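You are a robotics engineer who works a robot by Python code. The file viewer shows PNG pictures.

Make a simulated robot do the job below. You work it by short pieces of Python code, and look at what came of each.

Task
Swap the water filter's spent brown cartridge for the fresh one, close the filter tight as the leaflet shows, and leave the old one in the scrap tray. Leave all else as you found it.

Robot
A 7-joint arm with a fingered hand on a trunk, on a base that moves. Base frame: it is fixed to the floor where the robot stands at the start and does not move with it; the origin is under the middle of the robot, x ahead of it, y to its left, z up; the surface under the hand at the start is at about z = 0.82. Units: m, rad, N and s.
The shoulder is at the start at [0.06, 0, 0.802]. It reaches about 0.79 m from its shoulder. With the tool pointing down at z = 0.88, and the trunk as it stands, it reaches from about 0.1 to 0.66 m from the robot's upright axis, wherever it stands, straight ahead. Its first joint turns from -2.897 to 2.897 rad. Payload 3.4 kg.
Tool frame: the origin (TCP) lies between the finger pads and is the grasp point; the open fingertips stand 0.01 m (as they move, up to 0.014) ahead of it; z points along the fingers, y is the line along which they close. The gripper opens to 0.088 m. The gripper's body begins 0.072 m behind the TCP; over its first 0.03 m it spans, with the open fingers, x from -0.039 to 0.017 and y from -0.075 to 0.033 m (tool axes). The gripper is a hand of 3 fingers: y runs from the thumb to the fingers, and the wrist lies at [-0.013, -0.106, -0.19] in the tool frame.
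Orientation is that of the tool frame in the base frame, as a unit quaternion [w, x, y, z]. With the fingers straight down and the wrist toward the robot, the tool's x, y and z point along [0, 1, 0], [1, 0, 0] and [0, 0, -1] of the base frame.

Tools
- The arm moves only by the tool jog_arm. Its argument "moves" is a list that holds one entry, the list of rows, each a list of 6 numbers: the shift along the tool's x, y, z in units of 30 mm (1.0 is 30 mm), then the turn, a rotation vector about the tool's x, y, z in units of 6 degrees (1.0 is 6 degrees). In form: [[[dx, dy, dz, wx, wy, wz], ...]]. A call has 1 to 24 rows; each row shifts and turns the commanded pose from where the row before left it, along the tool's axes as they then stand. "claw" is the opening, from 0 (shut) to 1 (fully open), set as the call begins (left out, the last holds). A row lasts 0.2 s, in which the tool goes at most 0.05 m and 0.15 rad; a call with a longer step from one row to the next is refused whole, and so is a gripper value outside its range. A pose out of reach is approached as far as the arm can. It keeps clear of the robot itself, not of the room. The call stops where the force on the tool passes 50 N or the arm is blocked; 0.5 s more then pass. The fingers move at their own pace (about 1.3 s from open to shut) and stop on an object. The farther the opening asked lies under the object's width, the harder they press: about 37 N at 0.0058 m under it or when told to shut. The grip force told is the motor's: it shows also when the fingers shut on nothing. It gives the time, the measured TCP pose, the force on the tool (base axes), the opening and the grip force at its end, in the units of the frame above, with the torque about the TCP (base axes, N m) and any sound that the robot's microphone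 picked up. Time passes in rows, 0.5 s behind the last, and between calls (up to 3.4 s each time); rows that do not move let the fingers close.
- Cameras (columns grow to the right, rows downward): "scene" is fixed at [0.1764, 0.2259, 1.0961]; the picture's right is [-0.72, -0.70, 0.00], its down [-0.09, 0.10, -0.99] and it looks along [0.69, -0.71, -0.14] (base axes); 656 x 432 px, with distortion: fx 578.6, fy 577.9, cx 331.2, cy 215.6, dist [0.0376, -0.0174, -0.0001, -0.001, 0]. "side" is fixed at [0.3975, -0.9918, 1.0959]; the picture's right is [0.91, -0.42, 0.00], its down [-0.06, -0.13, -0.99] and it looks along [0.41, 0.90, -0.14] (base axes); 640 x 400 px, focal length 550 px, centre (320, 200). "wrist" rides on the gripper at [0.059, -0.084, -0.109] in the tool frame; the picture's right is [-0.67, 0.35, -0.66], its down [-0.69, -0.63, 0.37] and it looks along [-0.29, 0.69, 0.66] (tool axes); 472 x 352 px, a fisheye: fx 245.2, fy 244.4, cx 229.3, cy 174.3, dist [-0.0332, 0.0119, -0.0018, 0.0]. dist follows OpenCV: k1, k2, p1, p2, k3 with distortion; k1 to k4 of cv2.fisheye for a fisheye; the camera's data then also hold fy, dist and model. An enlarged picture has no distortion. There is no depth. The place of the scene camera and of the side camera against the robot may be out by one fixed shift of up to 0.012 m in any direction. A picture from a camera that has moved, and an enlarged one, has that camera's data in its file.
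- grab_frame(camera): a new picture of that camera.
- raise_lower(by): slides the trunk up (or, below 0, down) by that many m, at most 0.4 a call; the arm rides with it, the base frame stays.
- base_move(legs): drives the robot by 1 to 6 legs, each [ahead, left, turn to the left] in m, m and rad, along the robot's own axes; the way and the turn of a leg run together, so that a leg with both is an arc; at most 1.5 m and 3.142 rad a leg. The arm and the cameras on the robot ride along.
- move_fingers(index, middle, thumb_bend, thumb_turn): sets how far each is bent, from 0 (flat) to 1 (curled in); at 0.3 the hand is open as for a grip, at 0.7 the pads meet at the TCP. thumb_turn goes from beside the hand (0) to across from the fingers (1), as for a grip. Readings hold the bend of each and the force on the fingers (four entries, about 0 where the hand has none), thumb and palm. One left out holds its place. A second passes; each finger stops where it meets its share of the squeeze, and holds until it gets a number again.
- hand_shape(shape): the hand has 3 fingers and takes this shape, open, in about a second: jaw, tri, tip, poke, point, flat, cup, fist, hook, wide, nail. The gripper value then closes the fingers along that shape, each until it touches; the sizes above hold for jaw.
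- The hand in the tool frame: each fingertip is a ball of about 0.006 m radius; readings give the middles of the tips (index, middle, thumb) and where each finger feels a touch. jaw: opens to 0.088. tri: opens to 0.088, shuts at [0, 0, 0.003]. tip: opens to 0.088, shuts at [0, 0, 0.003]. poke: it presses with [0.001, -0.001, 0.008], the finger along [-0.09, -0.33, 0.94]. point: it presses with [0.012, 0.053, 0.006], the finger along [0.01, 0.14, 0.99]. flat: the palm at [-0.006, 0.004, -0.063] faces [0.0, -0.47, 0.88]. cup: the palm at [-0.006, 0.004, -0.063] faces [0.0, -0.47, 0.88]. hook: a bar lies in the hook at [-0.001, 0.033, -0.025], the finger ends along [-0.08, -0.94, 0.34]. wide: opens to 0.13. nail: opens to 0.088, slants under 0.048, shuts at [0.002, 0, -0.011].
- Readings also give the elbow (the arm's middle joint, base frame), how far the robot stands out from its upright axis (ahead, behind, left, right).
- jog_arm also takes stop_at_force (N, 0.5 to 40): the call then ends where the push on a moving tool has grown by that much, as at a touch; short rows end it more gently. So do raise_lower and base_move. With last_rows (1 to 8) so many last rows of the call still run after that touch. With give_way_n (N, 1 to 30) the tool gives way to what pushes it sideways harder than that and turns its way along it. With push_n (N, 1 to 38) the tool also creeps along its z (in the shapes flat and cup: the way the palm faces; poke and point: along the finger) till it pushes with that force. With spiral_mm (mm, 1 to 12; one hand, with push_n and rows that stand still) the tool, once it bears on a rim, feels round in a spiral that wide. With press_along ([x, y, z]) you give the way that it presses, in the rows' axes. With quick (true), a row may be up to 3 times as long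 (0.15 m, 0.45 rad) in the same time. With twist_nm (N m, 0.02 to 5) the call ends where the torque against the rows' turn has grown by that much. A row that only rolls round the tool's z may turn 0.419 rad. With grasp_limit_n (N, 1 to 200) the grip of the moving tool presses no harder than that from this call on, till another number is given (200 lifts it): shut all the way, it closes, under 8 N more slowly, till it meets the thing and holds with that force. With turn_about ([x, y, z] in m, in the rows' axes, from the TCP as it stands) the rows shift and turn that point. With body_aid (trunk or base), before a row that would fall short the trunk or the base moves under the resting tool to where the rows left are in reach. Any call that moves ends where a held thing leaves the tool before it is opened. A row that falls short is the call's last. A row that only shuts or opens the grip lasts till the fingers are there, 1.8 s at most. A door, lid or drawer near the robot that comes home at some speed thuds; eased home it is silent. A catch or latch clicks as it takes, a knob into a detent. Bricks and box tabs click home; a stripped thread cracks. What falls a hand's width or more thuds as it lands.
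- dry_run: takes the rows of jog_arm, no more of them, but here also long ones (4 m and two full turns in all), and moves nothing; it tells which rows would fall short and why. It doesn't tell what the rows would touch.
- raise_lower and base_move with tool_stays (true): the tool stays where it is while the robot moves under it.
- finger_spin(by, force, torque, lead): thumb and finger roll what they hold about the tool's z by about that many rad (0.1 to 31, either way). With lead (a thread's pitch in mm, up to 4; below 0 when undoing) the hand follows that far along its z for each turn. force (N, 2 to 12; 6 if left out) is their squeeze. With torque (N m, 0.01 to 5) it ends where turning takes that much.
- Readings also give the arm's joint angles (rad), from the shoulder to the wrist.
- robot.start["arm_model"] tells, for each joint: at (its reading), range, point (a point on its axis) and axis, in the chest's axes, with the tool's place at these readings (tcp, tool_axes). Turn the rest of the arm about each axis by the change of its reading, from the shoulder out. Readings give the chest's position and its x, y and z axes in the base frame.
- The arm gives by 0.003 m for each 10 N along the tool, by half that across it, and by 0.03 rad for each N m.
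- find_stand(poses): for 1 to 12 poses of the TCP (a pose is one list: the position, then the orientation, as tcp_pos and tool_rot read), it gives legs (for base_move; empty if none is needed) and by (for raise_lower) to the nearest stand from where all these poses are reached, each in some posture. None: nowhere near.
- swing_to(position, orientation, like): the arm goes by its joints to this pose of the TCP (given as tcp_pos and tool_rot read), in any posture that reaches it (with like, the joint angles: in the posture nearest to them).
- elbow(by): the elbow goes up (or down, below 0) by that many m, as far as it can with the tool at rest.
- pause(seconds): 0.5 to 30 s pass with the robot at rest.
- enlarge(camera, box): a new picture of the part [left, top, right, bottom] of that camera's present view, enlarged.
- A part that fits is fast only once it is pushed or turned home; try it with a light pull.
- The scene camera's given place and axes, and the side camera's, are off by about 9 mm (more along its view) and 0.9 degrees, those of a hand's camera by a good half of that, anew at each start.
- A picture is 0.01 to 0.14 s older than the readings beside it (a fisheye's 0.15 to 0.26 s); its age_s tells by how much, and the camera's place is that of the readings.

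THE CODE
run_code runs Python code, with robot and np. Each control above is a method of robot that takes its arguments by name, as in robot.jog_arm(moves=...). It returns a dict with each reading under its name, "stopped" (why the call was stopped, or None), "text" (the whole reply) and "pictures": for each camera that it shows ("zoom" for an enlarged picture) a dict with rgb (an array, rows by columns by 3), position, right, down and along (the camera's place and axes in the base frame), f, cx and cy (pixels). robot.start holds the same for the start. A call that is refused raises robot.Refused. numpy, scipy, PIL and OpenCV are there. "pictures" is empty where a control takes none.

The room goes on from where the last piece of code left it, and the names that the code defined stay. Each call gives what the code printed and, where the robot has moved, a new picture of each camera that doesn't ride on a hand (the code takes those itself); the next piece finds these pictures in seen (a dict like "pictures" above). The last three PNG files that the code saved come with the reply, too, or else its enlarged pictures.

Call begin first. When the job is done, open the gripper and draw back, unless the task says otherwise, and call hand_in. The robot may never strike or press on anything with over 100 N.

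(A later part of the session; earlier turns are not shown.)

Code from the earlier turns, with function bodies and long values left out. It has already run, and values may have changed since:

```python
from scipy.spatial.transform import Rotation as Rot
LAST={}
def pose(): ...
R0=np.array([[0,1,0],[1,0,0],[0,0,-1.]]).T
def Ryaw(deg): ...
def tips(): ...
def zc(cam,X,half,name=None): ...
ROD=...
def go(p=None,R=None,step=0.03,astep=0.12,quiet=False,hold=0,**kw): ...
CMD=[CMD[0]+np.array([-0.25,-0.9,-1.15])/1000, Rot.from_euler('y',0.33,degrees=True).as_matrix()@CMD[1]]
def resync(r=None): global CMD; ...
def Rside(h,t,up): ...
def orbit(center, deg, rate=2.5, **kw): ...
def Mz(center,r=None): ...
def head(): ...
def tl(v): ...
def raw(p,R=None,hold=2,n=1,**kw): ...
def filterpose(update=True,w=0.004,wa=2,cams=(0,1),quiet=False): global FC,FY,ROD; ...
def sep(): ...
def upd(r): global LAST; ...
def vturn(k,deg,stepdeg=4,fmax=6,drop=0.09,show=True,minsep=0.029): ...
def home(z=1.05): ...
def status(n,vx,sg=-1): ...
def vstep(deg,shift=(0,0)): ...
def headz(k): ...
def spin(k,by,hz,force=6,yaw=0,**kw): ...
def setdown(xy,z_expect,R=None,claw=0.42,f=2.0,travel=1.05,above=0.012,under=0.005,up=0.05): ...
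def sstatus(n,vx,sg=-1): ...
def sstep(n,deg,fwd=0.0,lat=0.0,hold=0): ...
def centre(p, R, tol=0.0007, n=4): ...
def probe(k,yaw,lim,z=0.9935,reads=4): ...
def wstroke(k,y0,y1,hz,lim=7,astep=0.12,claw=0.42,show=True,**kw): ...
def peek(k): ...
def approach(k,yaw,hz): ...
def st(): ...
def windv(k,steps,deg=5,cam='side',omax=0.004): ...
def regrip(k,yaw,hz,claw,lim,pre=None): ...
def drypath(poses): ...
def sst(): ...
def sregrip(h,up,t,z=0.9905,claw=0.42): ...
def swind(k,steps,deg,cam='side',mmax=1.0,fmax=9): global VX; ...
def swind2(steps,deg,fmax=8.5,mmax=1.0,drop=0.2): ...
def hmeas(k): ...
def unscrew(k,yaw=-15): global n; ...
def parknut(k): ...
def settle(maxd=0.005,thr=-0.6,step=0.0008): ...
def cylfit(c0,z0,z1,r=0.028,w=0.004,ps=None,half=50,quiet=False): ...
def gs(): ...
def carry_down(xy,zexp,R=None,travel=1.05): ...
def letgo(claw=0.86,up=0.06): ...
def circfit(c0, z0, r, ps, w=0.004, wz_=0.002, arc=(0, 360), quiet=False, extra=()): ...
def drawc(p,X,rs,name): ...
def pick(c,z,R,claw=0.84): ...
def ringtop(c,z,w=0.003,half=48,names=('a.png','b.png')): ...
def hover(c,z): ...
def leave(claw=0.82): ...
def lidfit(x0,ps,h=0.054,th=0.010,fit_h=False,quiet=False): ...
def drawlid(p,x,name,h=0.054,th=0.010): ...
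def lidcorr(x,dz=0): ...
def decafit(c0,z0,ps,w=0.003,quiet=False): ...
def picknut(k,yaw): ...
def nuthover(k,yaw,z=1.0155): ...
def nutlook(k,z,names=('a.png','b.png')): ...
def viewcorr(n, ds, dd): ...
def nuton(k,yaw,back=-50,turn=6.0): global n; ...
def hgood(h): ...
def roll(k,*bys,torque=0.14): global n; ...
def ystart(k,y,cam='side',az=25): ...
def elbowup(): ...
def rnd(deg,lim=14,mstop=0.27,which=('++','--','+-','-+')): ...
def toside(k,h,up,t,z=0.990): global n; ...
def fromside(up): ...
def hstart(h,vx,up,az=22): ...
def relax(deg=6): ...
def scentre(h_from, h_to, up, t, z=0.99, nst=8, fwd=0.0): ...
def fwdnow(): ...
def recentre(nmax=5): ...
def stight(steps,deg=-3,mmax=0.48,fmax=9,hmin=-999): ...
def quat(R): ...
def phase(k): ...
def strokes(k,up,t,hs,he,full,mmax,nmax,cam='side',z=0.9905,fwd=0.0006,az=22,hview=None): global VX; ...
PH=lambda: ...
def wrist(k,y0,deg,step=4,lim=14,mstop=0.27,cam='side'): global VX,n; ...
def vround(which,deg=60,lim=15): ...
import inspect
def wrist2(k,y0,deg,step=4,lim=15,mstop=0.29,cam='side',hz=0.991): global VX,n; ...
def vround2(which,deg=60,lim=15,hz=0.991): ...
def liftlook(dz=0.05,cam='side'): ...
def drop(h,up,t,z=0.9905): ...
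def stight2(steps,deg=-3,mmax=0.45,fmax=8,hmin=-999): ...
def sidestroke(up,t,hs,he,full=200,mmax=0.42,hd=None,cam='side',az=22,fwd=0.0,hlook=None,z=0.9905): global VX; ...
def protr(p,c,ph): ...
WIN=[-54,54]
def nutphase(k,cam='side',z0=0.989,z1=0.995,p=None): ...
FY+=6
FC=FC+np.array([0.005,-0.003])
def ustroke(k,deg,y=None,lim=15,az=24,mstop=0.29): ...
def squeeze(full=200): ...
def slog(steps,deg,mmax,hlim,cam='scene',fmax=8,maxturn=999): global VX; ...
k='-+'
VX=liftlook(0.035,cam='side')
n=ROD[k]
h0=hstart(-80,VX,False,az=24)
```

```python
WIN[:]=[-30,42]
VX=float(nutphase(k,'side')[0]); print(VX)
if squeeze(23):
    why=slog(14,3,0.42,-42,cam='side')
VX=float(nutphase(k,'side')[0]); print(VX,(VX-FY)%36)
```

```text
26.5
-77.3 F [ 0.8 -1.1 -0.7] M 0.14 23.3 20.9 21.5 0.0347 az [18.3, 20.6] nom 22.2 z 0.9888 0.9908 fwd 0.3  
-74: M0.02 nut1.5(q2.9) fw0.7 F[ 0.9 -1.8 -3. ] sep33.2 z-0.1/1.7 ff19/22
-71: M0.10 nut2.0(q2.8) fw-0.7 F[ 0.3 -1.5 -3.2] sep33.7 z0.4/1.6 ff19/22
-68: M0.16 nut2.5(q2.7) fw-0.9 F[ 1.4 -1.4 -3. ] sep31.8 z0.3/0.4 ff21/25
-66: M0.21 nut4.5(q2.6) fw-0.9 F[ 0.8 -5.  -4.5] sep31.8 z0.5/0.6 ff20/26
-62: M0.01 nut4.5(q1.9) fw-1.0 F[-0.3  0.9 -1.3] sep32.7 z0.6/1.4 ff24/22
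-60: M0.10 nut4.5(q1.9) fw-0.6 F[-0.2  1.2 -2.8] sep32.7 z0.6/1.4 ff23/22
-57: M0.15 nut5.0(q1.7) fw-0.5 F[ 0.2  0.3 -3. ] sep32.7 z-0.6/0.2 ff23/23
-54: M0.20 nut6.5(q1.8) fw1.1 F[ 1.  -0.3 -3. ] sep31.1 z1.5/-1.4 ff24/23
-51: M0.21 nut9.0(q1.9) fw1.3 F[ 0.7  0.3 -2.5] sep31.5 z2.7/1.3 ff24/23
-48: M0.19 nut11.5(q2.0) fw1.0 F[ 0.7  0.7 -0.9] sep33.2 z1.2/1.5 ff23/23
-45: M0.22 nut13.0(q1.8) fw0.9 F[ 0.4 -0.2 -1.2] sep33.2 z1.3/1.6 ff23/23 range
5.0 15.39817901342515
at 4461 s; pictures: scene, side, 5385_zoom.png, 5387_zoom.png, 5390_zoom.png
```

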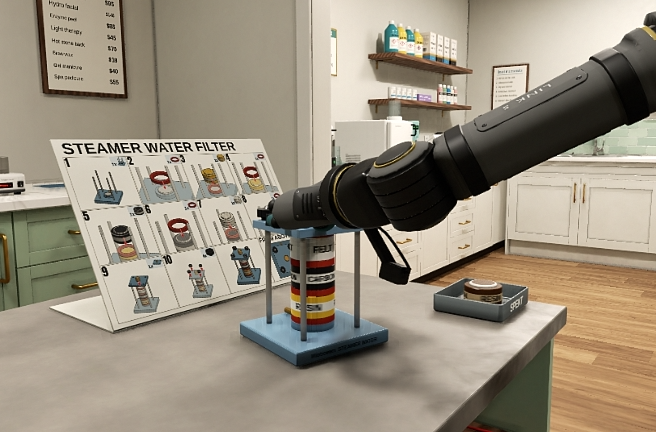

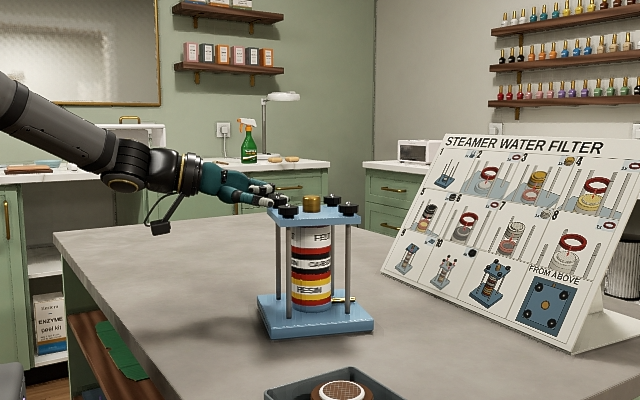

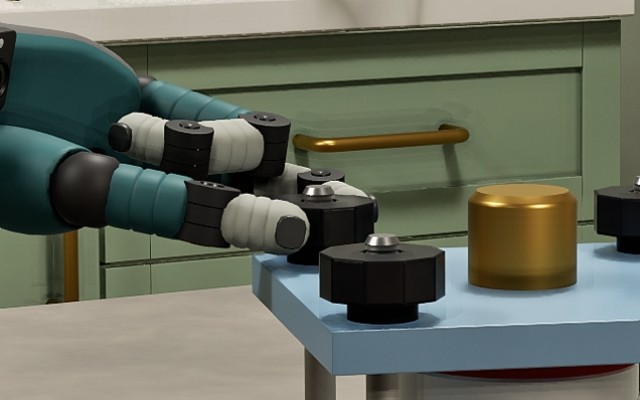

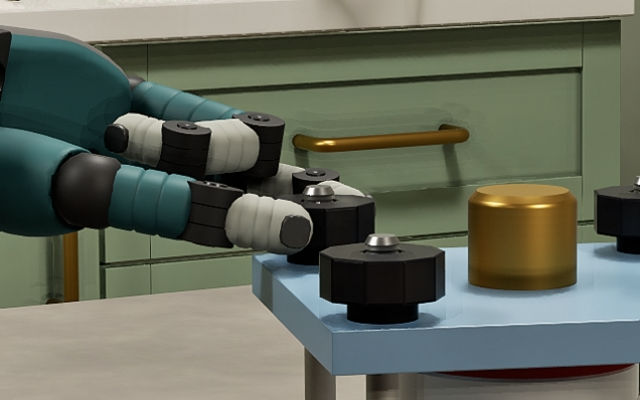

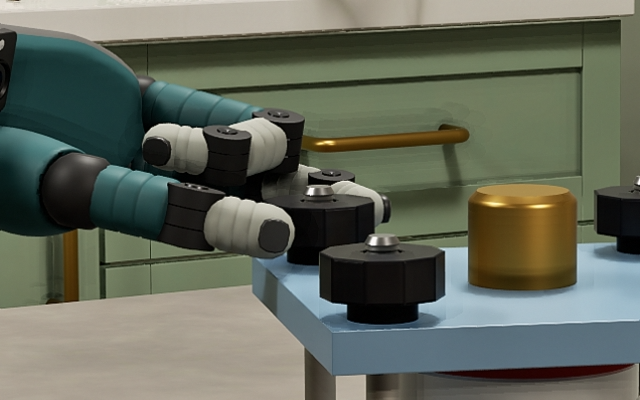

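```python
BACK={'-+':18.5,'--':12.3,'++':0,'+-':0}
def ustroke_side(sg,hs,he,up,full,mmax=0.42,z=0.991,fwd=0.0008,az=22,cam='side',win=(-30,42),maxturn=999):
    global VX
    WIN[:]=win
    h0=hstart(hs+sg*18,VX,up,az=az); v0=VX
    scentre(head(),h0-sg*0+(12 if h0<(-66 if not up else 70) else -12),up,13,z=z,nst=6,fwd=0) if False else None
    hm=h0+sg*12
    orbit(n,hm-head(),rate=5); resync()
    scentre(head(),h0,up,13,z=z,nst=6,fwd=fwd)
    why='nosqueeze'
    if squeeze(full): why=slog(20,3*sg,mmax,he,cam=cam,maxturn=maxturn)
    return h0,why
for j in range(2):
    v0=VX; h0,why=ustroke_side(1,-96,-42,False,23)
    h1=head(); orbit(n,-66-head(),rate=5); VX=float(nutphase(k,'side')[0])
    print('hand',h0,'->',round(h1),'phase',v0,'->',VX,'d',(VX-v0)%36,why)
    if why not in('range','done'): break
```

```text
centred; mean err mm [ 0.2 -0.2 -0.7] sd [0.9 0.9 0.8]
-63.7 F [-0.7 -1.4  1.3] M 0.12 22.5 20.2 21.0 0.0343 az [22.2, 21.5] nom 21.3 z 0.9901 0.9902 fwd -0.1  
-60: M0.07 nut0.5(q2.5) fw0.0 F[ 1.  -1.2 -1.8] sep34.6 z-0.8/0.2 ff20/22
-58: M-0.05 nut0.0(q2.1) fw0.1 F[-0.  -0.1  0.1] sep34.6 z0.4/1.2 ff22/21
-55: M0.04 nut-1.0(q1.6) fw1.5 F[-0.3  0.2  0.1] sep34.6 z0.3/1.1 ff21/21
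-52: M0.15 nut15.5(q1.5) fw1.2 F[ 1.  -1.2 -0.7] sep33.4 z-0.3/1.1 ff20/21
-49: M0.15 nut17.0(q1.6) fw0.5 F[-1.2 -1.2  1.7] sep33.3 z0.6/0.2 ff20/22
-45: M0.20 nut19.0(q1.8) fw0.3 F[-1.7 -0.1  0.9] sep33.3 z0.1/-0.3 ff20/21
-43: M0.18 nut23.0(q2.0) fw0.8 F[-1.3 -3.5  1.6] sep33.3 z0.1/-0.3 ff19/22 range
hand -63.0 -> -45 phase 5.0 -> 8.5 d 3.5 range
centred; mean err mm [ 1.1  1.4 -1.1] sd [0.7 0.5 1.1]
squeeze aborted at 19 -95.7 F [ 8.9 -6.4 -4.7] M 0.08 10.3 11.8 3.7 0.0125 az [26.0, 20.5] nom 21.8 z 0.9874 0.9887 fwd -8.0  
hand -95.5 -> -96 phase 8.5 -> 34.5 d 26.0 nosqueeze
at 4500 s; pictures: scene, side, 5421_zoom.png, 5425_zoom.png, 5442_zoom.png
```

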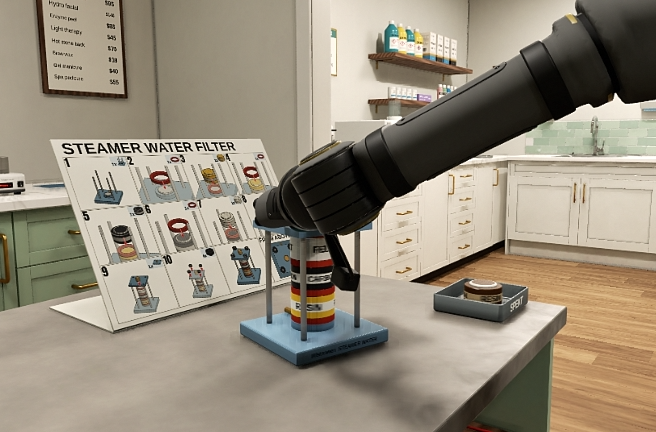

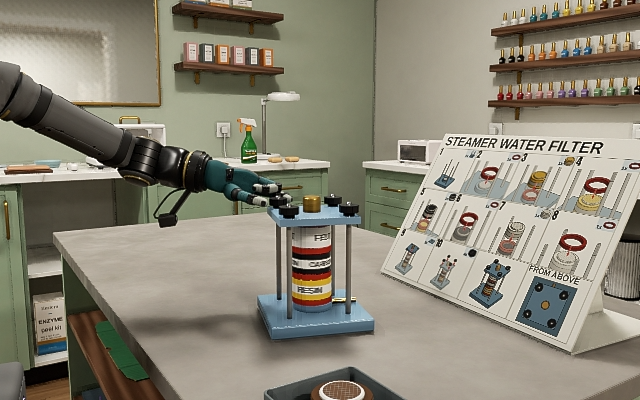

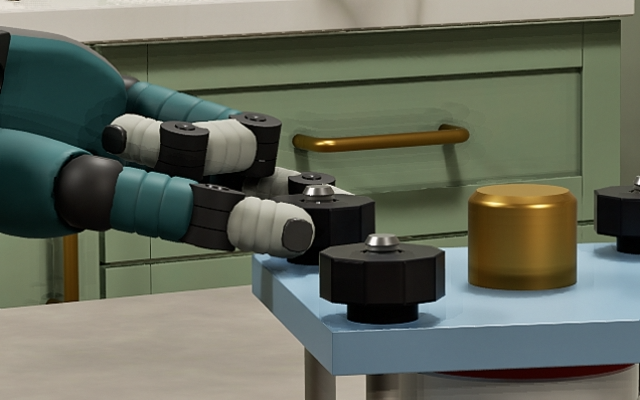

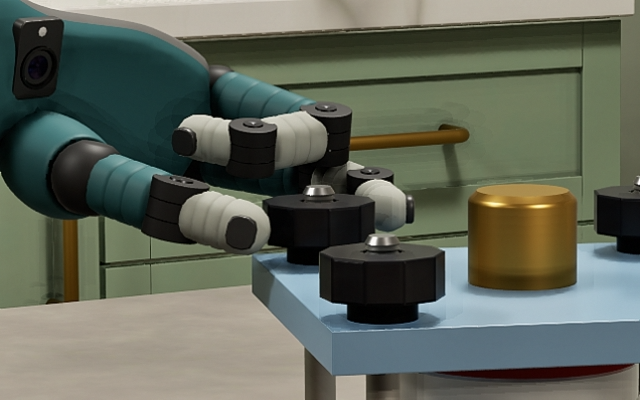

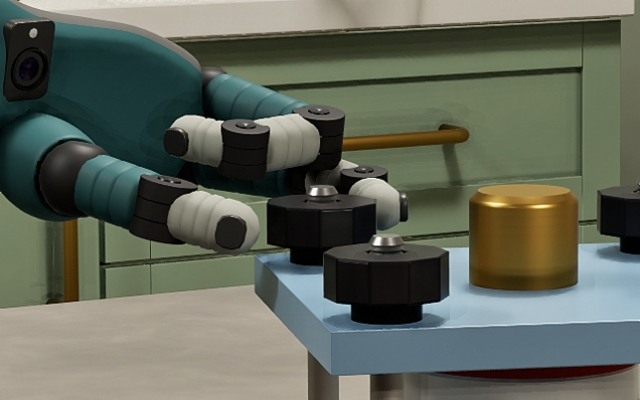

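```python
resync(); go(CMD[0]+[0,0,0.035],step=0.0125,quiet=True)
filterpose(w=0.003,wa=2); WIN[:]=[-54,40]
n=ROD[k]; p=zc('side',[*n,0.995],53); VX=float(nutphase(k,'side',p=p)[0]); print('rel',(VX-FY)%36,protr(p,n,VX))
drop(-66,False,13,0.9925)
def gostroke(sg,hs,he,up,full,z,fwd,mmax=0.42,az=22,cam='side',win=(-30,42),hview=-66,maxturn=999):
    global VX
    v0=VX; h0,why=ustroke_side(sg,hs,he,up,full,mmax=mmax,z=z,fwd=fwd,az=az,cam=cam,win=win,maxturn=maxturn)
    h1=head(); orbit(n,hview-head(),rate=5); VX=float(nutphase(k,cam)[0])
    print('hand',h0,'->',round(h1),'phase',v0,'->',VX,'d',(sg*(VX-v0)+4)%36-4,'rel',round((VX-FY)%36,1),why); return why
why=gostroke(1,-96,-42,False,23,0.9925,0.0008,az=24)
```

```text
filter [ 0.7107 -0.285 ] -10.3 score 85.23 shift mm [ 0.62 -0.73]
rel 4.301785922969998 (array([986.94, 987.64]), 1000.86, np.float64(13.57))
centred; mean err mm [ 0.4 -0.2 -0.2] sd [0.5 0.5 0.8]
squeeze aborted at 15 -71.8 F [-2.1  0.9 -2.3] M 0.02 15.3 13.9 12.6 0.0362 az [21.8, 19.5] nom 24.2 z 0.9924 0.9937 fwd -0.4  
hand -72.0 -> -72 phase 30.0 -> 31.0 d 1.0 rel 5.3 nosqueeze
at 4519 s; pictures: scene, side, 5446_zoom.png, 5447_zoom.png, 5471_zoom.png
```

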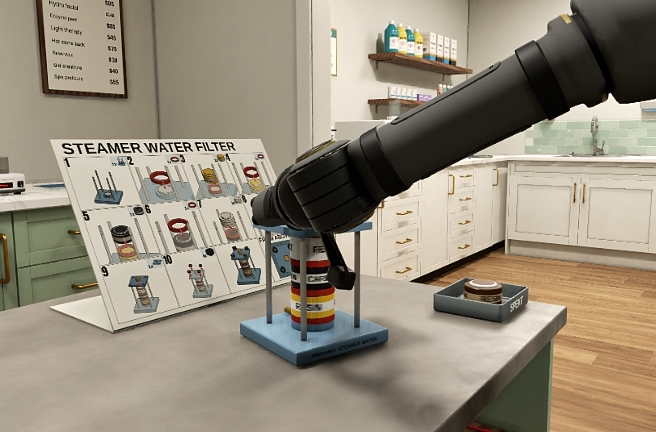

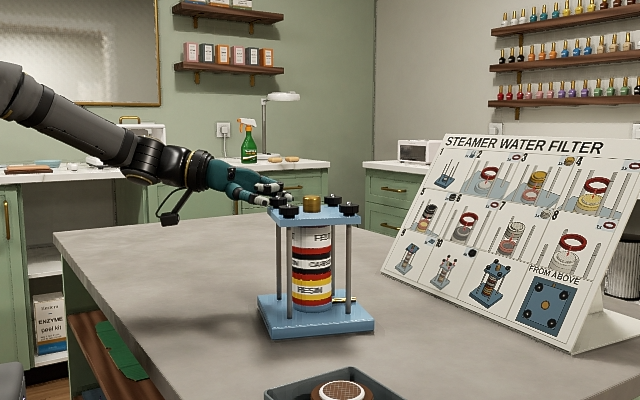

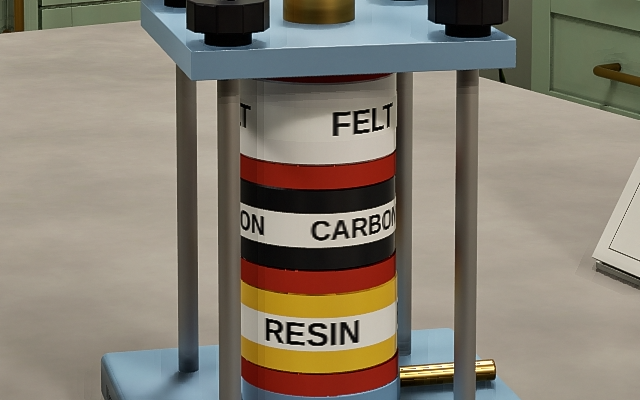

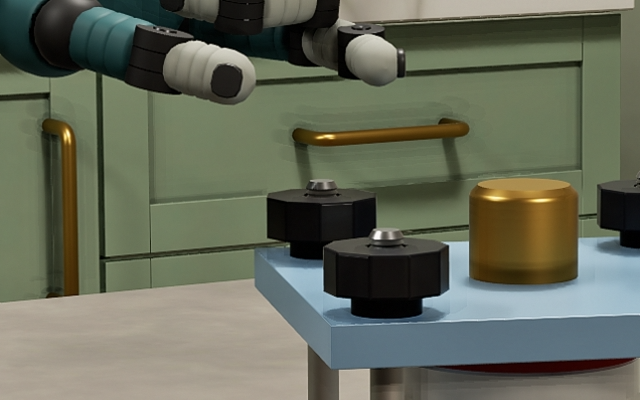

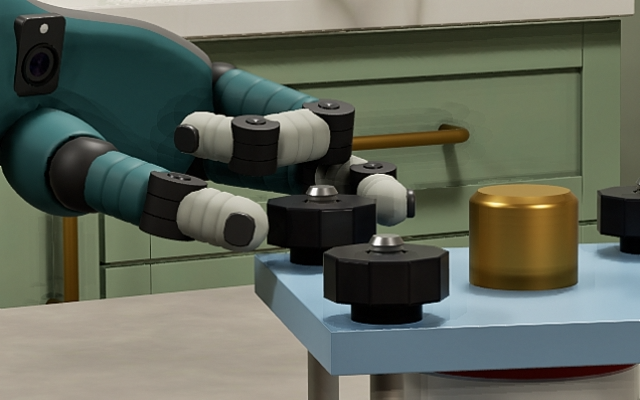

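```python
VX=30.5
why=gostroke(1,-96,-42,False,23,0.9916,0.0008,az=24)
```

```text
centred; mean err mm [-1.6  0.4 -0.9] sd [0.3 0.2 0.2]
squeeze aborted at 19 -71.5 F [  2.2  -5.7 -10.7] M -0.09 14.5 0.1 23.9 0.0089 az [25.5, 33.8] nom 24.0 z 0.9878 0.9935 fwd -11.5  
hand -71.5 -> -71 phase 30.5 -> 5.5 d 11.0 rel 15.8 nosqueeze
at 4537 s; pictures: scene, side, 5490_zoom.png
```

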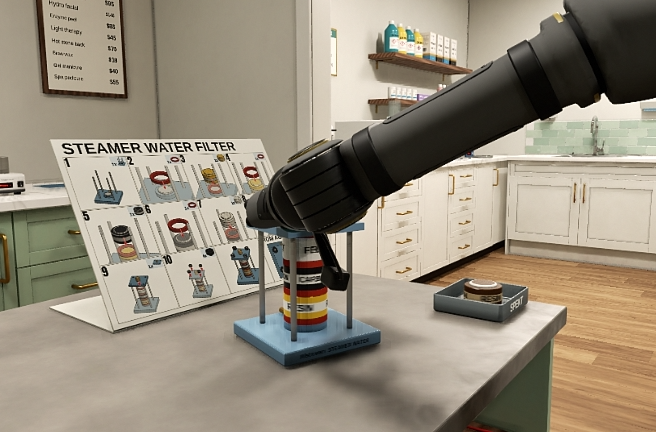

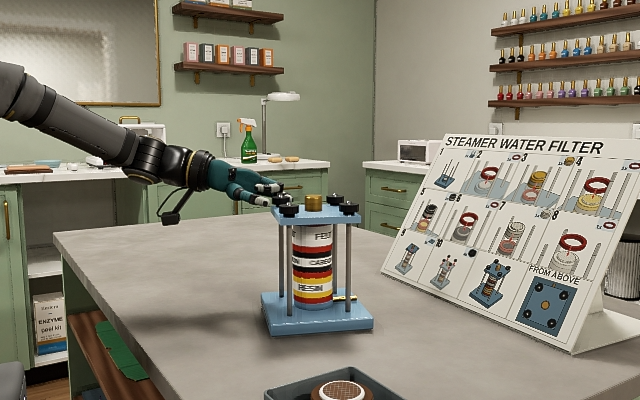

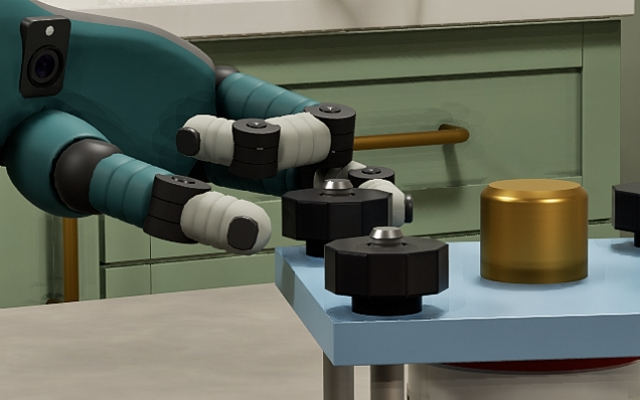

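```python
r=upd(robot.pause(seconds=0.5)); print(r['mean force'],r['finger forces'])
resync(); r=go(CMD[0]+[0,0,0.02],step=0.007,quiet=True); print(r['ft_force']); fromside(False)
WIN[:]=[-54,54]
FY-=4; FC=FC+np.array([0.007,0.006])
filterpose(w=0.007,wa=5); filterpose(w=0.002,wa=1)
print('from start',(FC-[0.6923,-0.2926])*1000,FY+6.9)
def survey():
    for kk in ROD:
        cam='scene' if kk in('-+','++') else 'side'
        p=zc(cam,[*ROD[kk],0.995],53); ph=nutphase(kk,cam,p=p)
        print(kk,'abs',ph,'rel',round((ph[0]-FY)%36,1),protr(p,ROD[kk],ph[0]))
survey()
```

```text
[8.27, 8.74, -0.51] [11.5, 0.1, 0.0, 0.0, 0.0, 0.0]
[0.3, -0.3, 0.0]
   !! ['out of reach, approached as far as the arm can: row 1']
filter [ 0.7161 -0.2768] -12.76 score 86.98 shift mm [-1.57  2.23]
filter [ 0.7161 -0.2768] -12.76 score 86.98 shift mm [ 0. -0.]
from start [23.8007 15.8394] -5.8638749806927795
-- abs (np.float64(16.0), np.float64(3.31)) rel 28.8 (array([986.87, 986.97]), 1000.91, np.float64(13.99))
-+ abs (np.float64(23.5), np.float64(3.36)) rel 0.3 (array([986.79, 986.76]), 1000.01, np.float64(13.23))
+- abs (np.float64(7.5), np.float64(3.3)) rel 20.3 (array([986.67, 986.85]), 1001.14, np.float64(14.38))
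++ abs (np.float64(0.0), np.float64(3.34)) rel 12.8 (array([986.56, 985.48]), 1000.13, np.float64(14.11))
at 4547 s; pictures: scene, side, 5505_zoom.png, 5506_zoom.png, 5507_zoom.png
```

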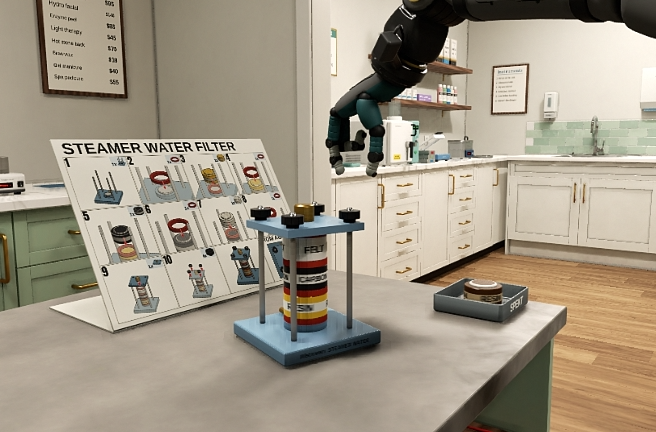

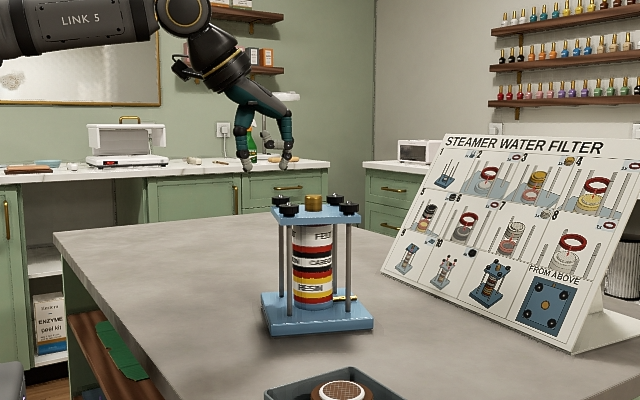

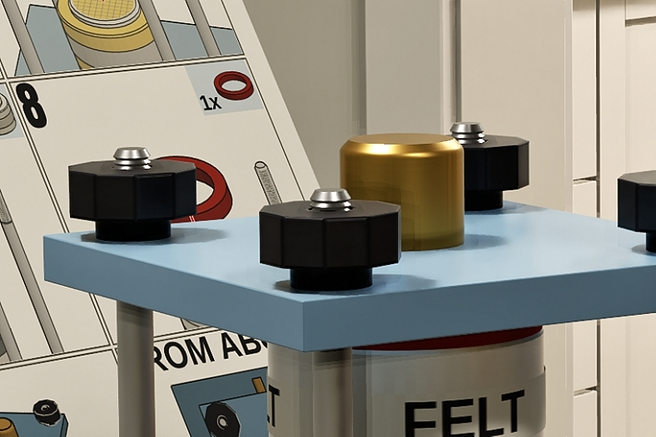

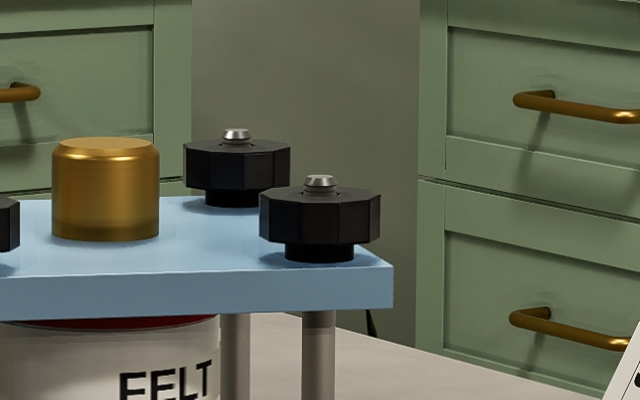

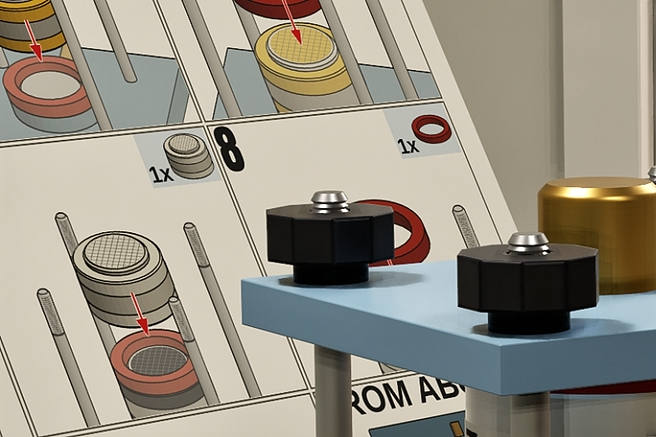

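```python
k='--'; n=ROD[k]; Rg=Rside(50,35,True); d=np.array([np.cos(np.radians(50)),np.sin(np.radians(50))])
Pg=np.array([*(n+0.004*d),0.862]); Pa=np.array([*(n-0.045*d),0.862]); Ph=np.array([*(n-0.06*d),1.03])
Pe=Pg+np.array([*(np.array([0.6923,-0.2926])-FC),0])
print(drypath([(np.array([0.62,-0.33,1.05]),Ryaw(30)),(Ph,Rg),(Pa,Rg),(Pg,Rg),(Pe,Rg),(Pe-np.array([*(0.04*d),0]),Rg)]))
go([0.62,-0.33,1.05],Ryaw(30),astep=0.1,quiet=True,claw=0.3); go(Ph,Rg,astep=0.1,quiet=True); resync()
r=go(Pa+[0,0,0.03],Rg,step=0.015,stop_at_force=5,quiet=True); print(r['stopped'],r['tcp_pos'],r['elbow'],r['joint angles'])
```

```text
every row is in reach
fingertips at the last pose, as now bent (base frame): [[0.637, -0.365, 0.86], [0.592, -0.378, 0.879], [0.599, -0.335, 0.861]]
None [0.6359, -0.3448, 0.8921] [0.1603, -0.4088, 1.1125] [-1.127, -0.653, -1.452, 2.274, 0.876, 0.021, -0.461]
at 4559 s; pictures: scene, side
```

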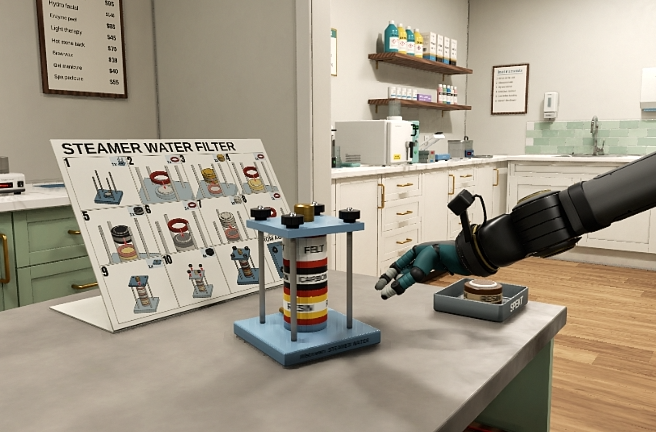

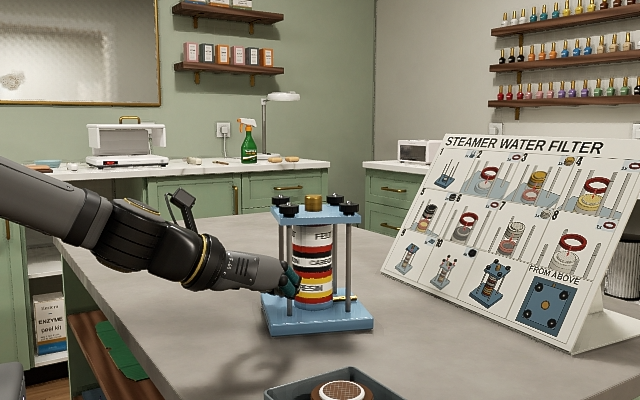

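```python
Rg=Rside(64,28,True); d=np.array([np.cos(np.radians(64)),np.sin(np.radians(64))])
Pg=np.array([*(n+0.004*d),0.860]); Pa=np.array([*(n-0.035*d),0.860])
r=go(Pa+[0,0,0.025],Rg,step=0.01,astep=0.06,quiet=True); r=go(Pa,Rg,step=0.008,stop_at_force=5,quiet=True); centre(Pa,Rg,n=2)
r=go(Pg,Rg,step=0.006,stop_at_force=4,quiet=True); print(r['stopped'],r['tcp_pos'],r['joint angles'],r['ft_force'],r['finger_gap']); print(tips())
_=zc('scene',[*n,0.86],70)
```

```text
None [0.6659, -0.3041, 0.8591] [-1.461, -0.951, -1.709, 2.131, 0.754, 0.106, -0.606] [-0.1, -0.5, -0.1] 0.0281
[[ 0.6842 -0.3106  0.8571]
 [ 0.6464 -0.3369  0.8714]
 [ 0.6499 -0.2941  0.8583]]
at 4567 s; pictures: scene, side, 5523_zoom.png
```

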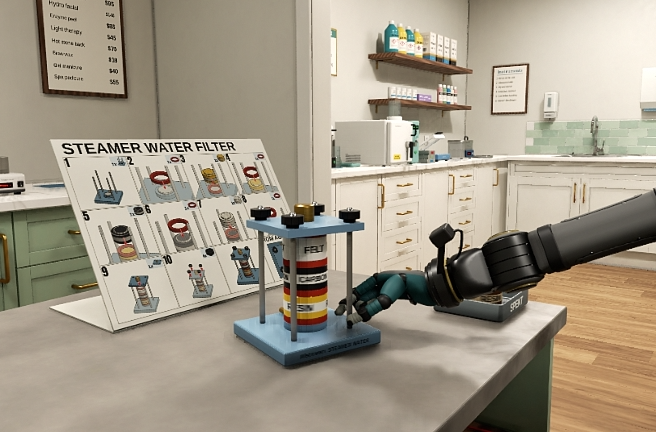

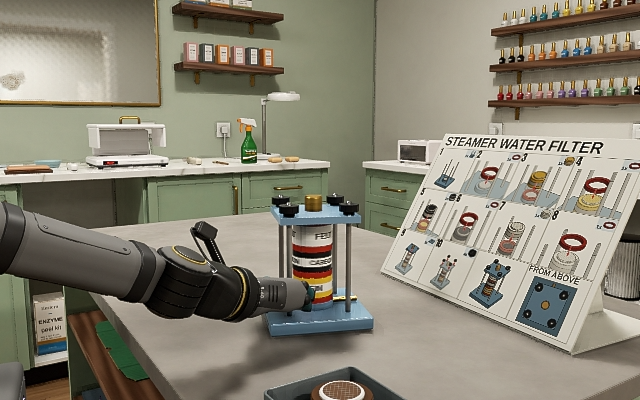

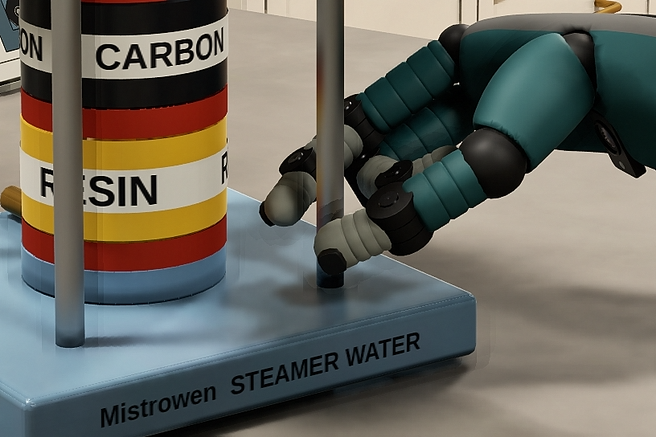

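```python
r=go(claw=0.0,hold=5,grasp_limit_n=8,quiet=True); r=go(claw=0.0,hold=2,grasp_limit_n=18,quiet=True); print(r['ft_force'],r['finger forces'],sep())
u=np.array([0.6923,-0.2926])-FC; L=np.linalg.norm(u); u/=L
for i in range(12):
    r=raw(CMD[0]+np.array([*(0.003*u),0]),hold=0); print(i,r['tcp_pos'],r['ft_force'],r['finger forces'][0],r['finger forces'][4],sep())
    if r['stopped'] or np.linalg.norm(r['ft_force'])>24 or max(r['finger forces'][0],r['finger forces'][4])<3: break
_=zc('scene',[*FC,0.90],130)
```

```text
[1.6, 4.6, 0.3] [15.7, 0.1, 0.0, 0.0, 15.3, 0.0] 0.0065
0 [0.666, -0.3025, 0.8596] [5.5, 7.1, 0.4] 17.5 15.2 0.0061
1 [0.6647, -0.3012, 0.8578] [9.9, 9.2, -0.2] 21.1 14.6 0.0064
2 [0.664, -0.3024, 0.8582] [14.7, 12.8, -0.1] 24.0 14.5 0.0078
3 [0.6606, -0.304, 0.859] [13.7, 11.8, -0.7] 22.7 14.5 0.006
4 [0.6572, -0.305, 0.8584] [15.5, 11.0, -0.6] 22.8 13.9 0.0068
5 [0.655, -0.3083, 0.858] [14.1, 12.8, -0.2] 22.5 13.8 0.0068
6 [0.6539, -0.3098, 0.8585] [15.2, 12.2, -0.2] 23.0 13.5 0.0072
7 [0.6503, -0.3115, 0.8584] [15.3, 11.3, 0.1] 22.7 13.3 0.0072
8 [0.65, -0.3115, 0.8583] [19.3, 12.9, -0.9] 26.0 13.2 0.0072
9 [0.6458, -0.3145, 0.8594] [15.6, 10.9, 0.3] 23.3 13.0 0.0072
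10 [0.6424, -0.3159, 0.8595] [14.5, 10.2, 0.1] 23.1 13.0 0.0072
11 [0.6406, -0.3189, 0.8588] [15.8, 10.7, 1.2] 23.4 12.8 0.0072
at 4579 s; pictures: scene, side, 5539_zoom.png
```

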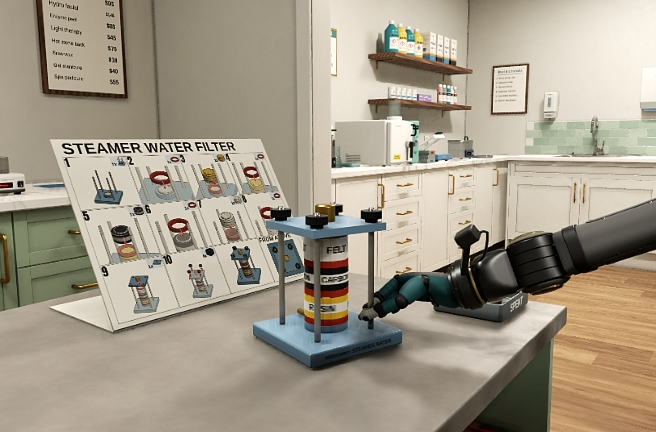

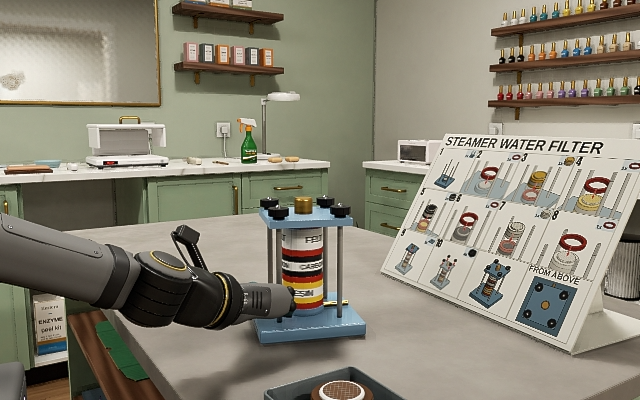

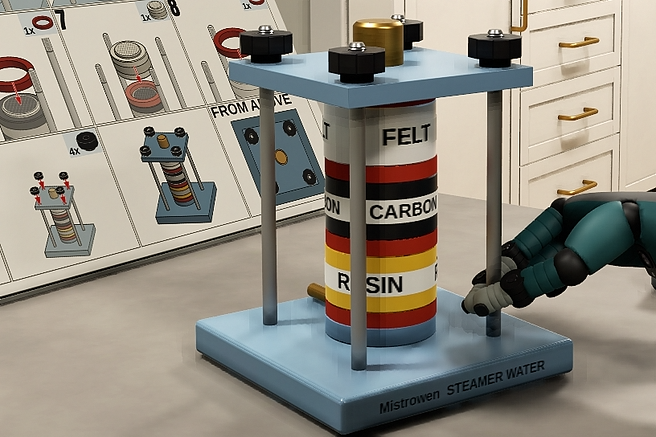

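```python
r=raw(CMD[0]-np.array([*(0.005*u),0]),hold=1); print(r['ft_force'])
go(claw=0.33,hold=3,quiet=True); resync(); print(LAST['ft_force'])
r=go(CMD[0]-np.array([*(0.045*d),-0.004]),step=0.008,stop_at_force=4,quiet=True); print(r['stopped'])
r=go(CMD[0]-np.array([*(0.015*d),0])+[0,0,0.17],step=0.02,quiet=True)
go([0.62,-0.33,1.05],Ryaw(30),astep=0.1,quiet=True,claw=0.42); go([0.62,-0.29,1.05],R0,astep=0.1,quiet=True); upd(robot.elbow(by=0.15)); resync(); print(LAST['joint angles'])
FC=FC+0.027*u
filterpose(w=0.007,wa=5); filterpose(w=0.002,wa=1)
print('from start',(FC-[0.6923,-0.2926])*1000,FY+6.9); survey()
```

```text
[6.8, 7.7, -0.2]
[0.8, 0.6, -0.3]
None
   !! ['out of reach, approached as far as the arm can: row 1']
[-1.052, -0.155, -1.063, 1.496, -0.122, 1.073, -0.031]
filter [ 0.6937 -0.2929] -11.07 score 84.18 shift mm [ 0.07 -1.23]
filter [ 0.6937 -0.293 ] -11.07 score 84.4 shift mm [-0.   -0.01]
from start [ 1.3919 -0.3607] -4.172606861993328
-- abs (np.float64(17.0), np.float64(3.28)) rel 28.1 (array([986.8, 986.9]), 1000.91, np.float64(14.06))
-+ abs (np.float64(25.0), np.float64(3.24)) rel 0.1 (array([986.67, 986.69]), 1000.69, np.float64(14.01))
+- abs (np.float64(9.0), np.float64(3.31)) rel 20.1 (array([986.58, 986.76]), 1001.11, np.float64(14.44))
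++ abs (np.float64(1.5), np.float64(3.41)) rel 12.6 (array([984.06, 986.57]), 1000.15, np.float64(14.83))
at 4594 s; pictures: scene, side, 5553_zoom.png, 5554_zoom.png, 5555_zoom.png
```

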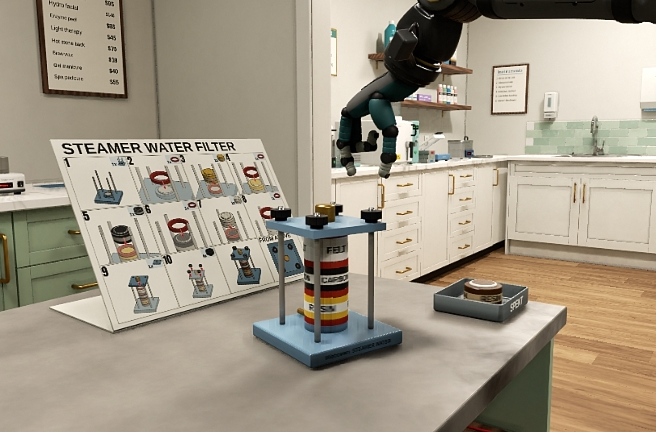

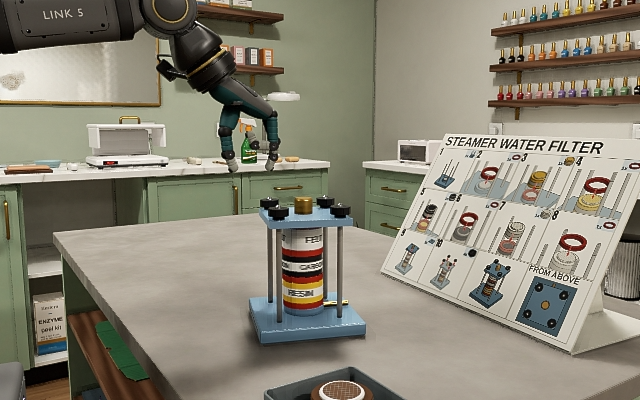

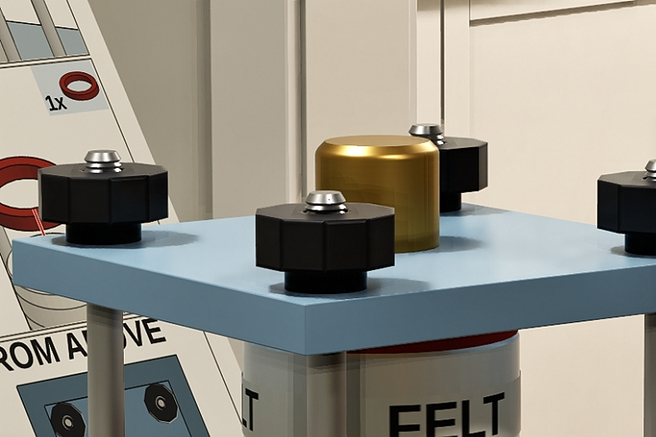

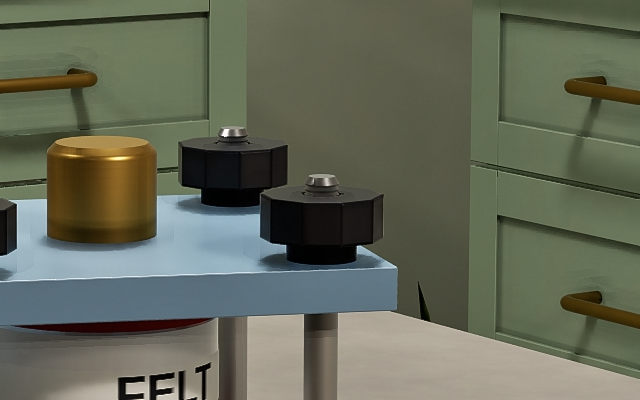

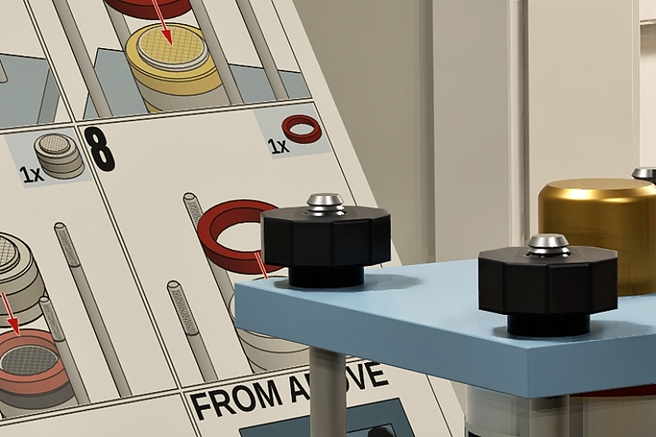

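```python
def wrist3(k,y0,deg,step=4,lim=15,mstop=0.3,hz=0.991,cam=None):
    global n
    n=ROD[k]
    if not approach(k,y0,hz): return None
    r=go(claw=0.0,hold=4,grasp_limit_n=7,quiet=True); s0=sep()
    if s0>0.0325 and min(r['finger forces'][0],r['finger forces'][4])>3.5: r=go(claw=0.0,hold=2,grasp_limit_n=lim,quiet=True)
    else: print('pads sit deep',s0,r['finger forces']); return None
    sg=np.sign(deg); out=[]; hi=0; ms=[]
    ph=float(nutphase(k,cam)[0]) if cam else 0; tot=0
    for i in range(int(abs(deg)/step)):
        F=np.array(LAST['ft_force'][:2]); dp=np.zeros(3)
        if np.linalg.norm(F)>2: dp[:2]=0.00008*F
        r=raw(CMD[0]+dp,Rot.from_euler('z',sg*step,degrees=True).as_matrix()@CMD[1],hold=0); m=-sg*Mz(n); ms.append(m)
        if cam: p2=float(nutphase(k,cam)[0]); tot+=(p2-ph+18-sg*3)%36-18+sg*3; ph=p2
        out.append('%d:%s%.2f(F%.0f)'%(sg*step*(i+1),'%.0f/'%tot if cam else '',m,np.linalg.norm(r['ft_force'][:2]))); hi=hi+1 if m>mstop else 0
        if r['stopped'] or hi>=2 or np.linalg.norm(r['ft_force'][:2])>7 or np.linalg.norm(pose()[0][:2]-n)>0.0045 or sep()<0.0305: out.append('stop F%s sep %.4f'%(r['ft_force'],sep())); break
    print(k,'hand:M ',' '.join(out)); return sg*step*len(ms),ms
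def ustroke(k,deg,y=None,lim=15,az=24,mstop=0.3,hz=0.991,live=False,step=4):
    cam='scene' if k=='-+' else 'side'; WIN[:]=[-54,54]
    if y is None: y={'++':-10,'+-':-5,'-+':20,'--':15}[k]+(0 if deg<0 else -deg*0.8)
    p0=nutphase(k,cam)[0]; y0=ystart(k,y,cam,az=az)
    t=wrist3(k,y0,deg,step=step,lim=lim,mstop=mstop,hz=hz,cam=cam if live else None); go(claw=0.42,hold=1,quiet=True); resync(); go([*CMD[0][:2],1.012],quiet=True,step=0.01)
    p=zc(cam,[*ROD[k],0.997],55 if cam=='scene' else 53); ph=nutphase(k,cam,p=p)[0]
    print('   phase rel',round((p0-FY)%36,1),'->',round((ph-FY)%36,1),'d mod36',(np.sign(deg)*(ph-p0)+3)%36-3,protr(p,ROD[k],ph)); return t
t=ustroke('-+',40,lim=18,az=14)
```

```text
-+ err [ 0.1  0.  -0.2] elbow [0.246, -0.2355, 1.1578]
-+ hand:M  4:0.10(F0) 8:0.16(F2) 12:0.18(F3) 16:0.12(F2) 20:0.15(F2) 24:0.04(F7) stop F[-4.9, 5.1, 0.3] sep 0.0299
   phase rel 1.1 -> 3.1 d mod36 2.0 (array([986.75, 986.74]), 1000.76, np.float64(14.02))
at 4615 s; pictures: scene, side, 5557_zoom.png, 5558_zoom.png, 5587_zoom.png
```

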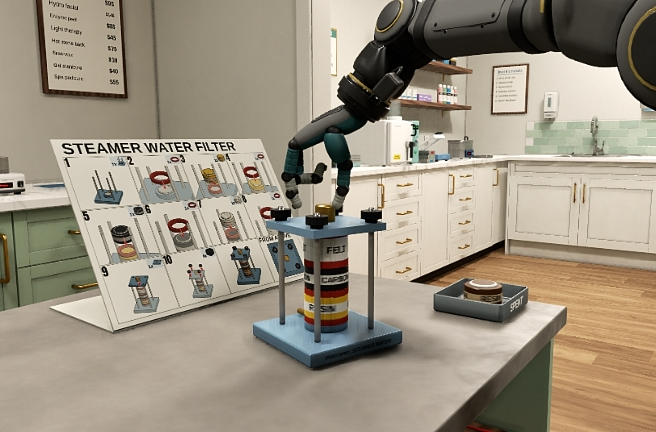

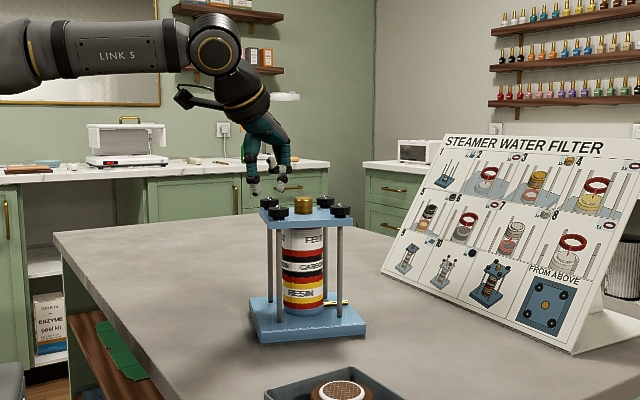

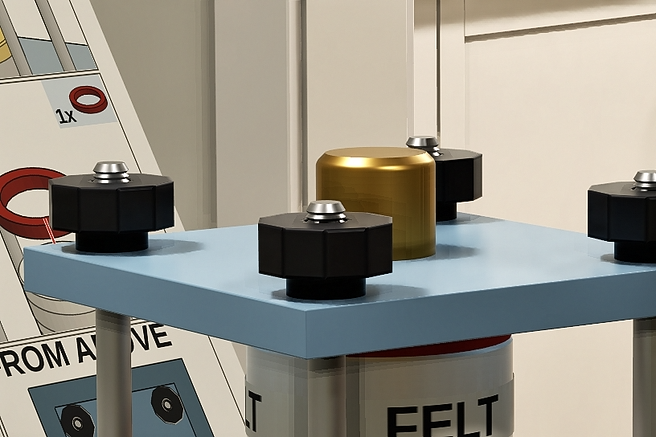

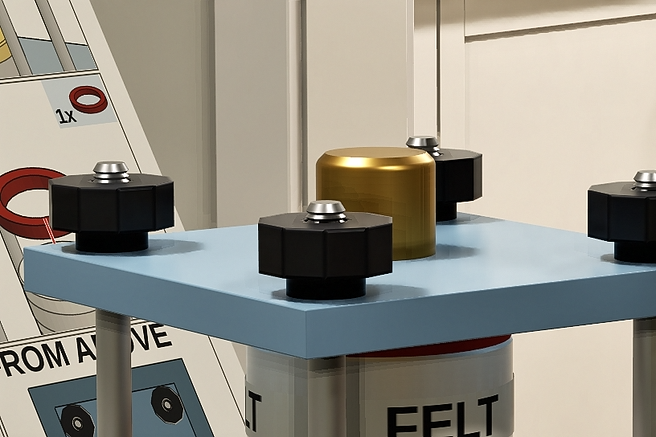

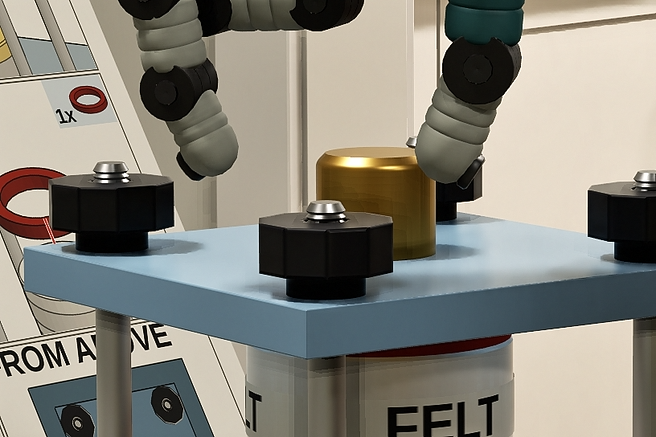

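```python
go([CMD[0][0],CMD[0][1],1.035],quiet=True,step=0.012)
r=upd(robot.hand_shape(shape='tri')); resync(); r=go(claw=0.45,hold=4,quiet=True); print(r['fingertips'],r['bend'],r['finger_gap'])
r=go(claw=0.32,hold=3,quiet=True); print(r['fingertips'],r['bend'],r['finger_gap'])
r=upd(robot.hand_shape(shape='jaw')); resync(); r=go(claw=0.45,hold=4,quiet=True); print(r['fingertips'],r['bend'],r['finger_gap'])
r=go(claw=0.32,hold=3,quiet=True); print(r['fingertips'],r['bend'],r['finger_gap'])
_=zc('side',[*CMD[0][:2],1.04],70)
```

```text
[[0.0068, 0.026, 0.0036], [-0.0079, 0.0259, 0.0031], [-0.0002, -0.0258, 0.0027]] [0.52, 0.52, 0.52, 1.0] 0.039
[[0.0072, 0.0198, 0.0029], [-0.0078, 0.02, 0.0035], [-0.0005, -0.0213, 0.003]] [0.57, 0.57, 0.57, 1.0] 0.0281
[[0.0053, 0.0262, 0.0036], [-0.0089, 0.0261, 0.0029], [-0.0003, -0.0259, 0.0032]] [0.52, 0.52, 0.52, 1.0] 0.0393
[[0.0042, 0.0206, 0.0026], [-0.0088, 0.0199, 0.0028], [-0.0002, -0.0207, 0.0025]] [0.57, 0.57, 0.57, 1.0] 0.0286
at 4625 s; pictures: scene, side, 5596_zoom.png
```

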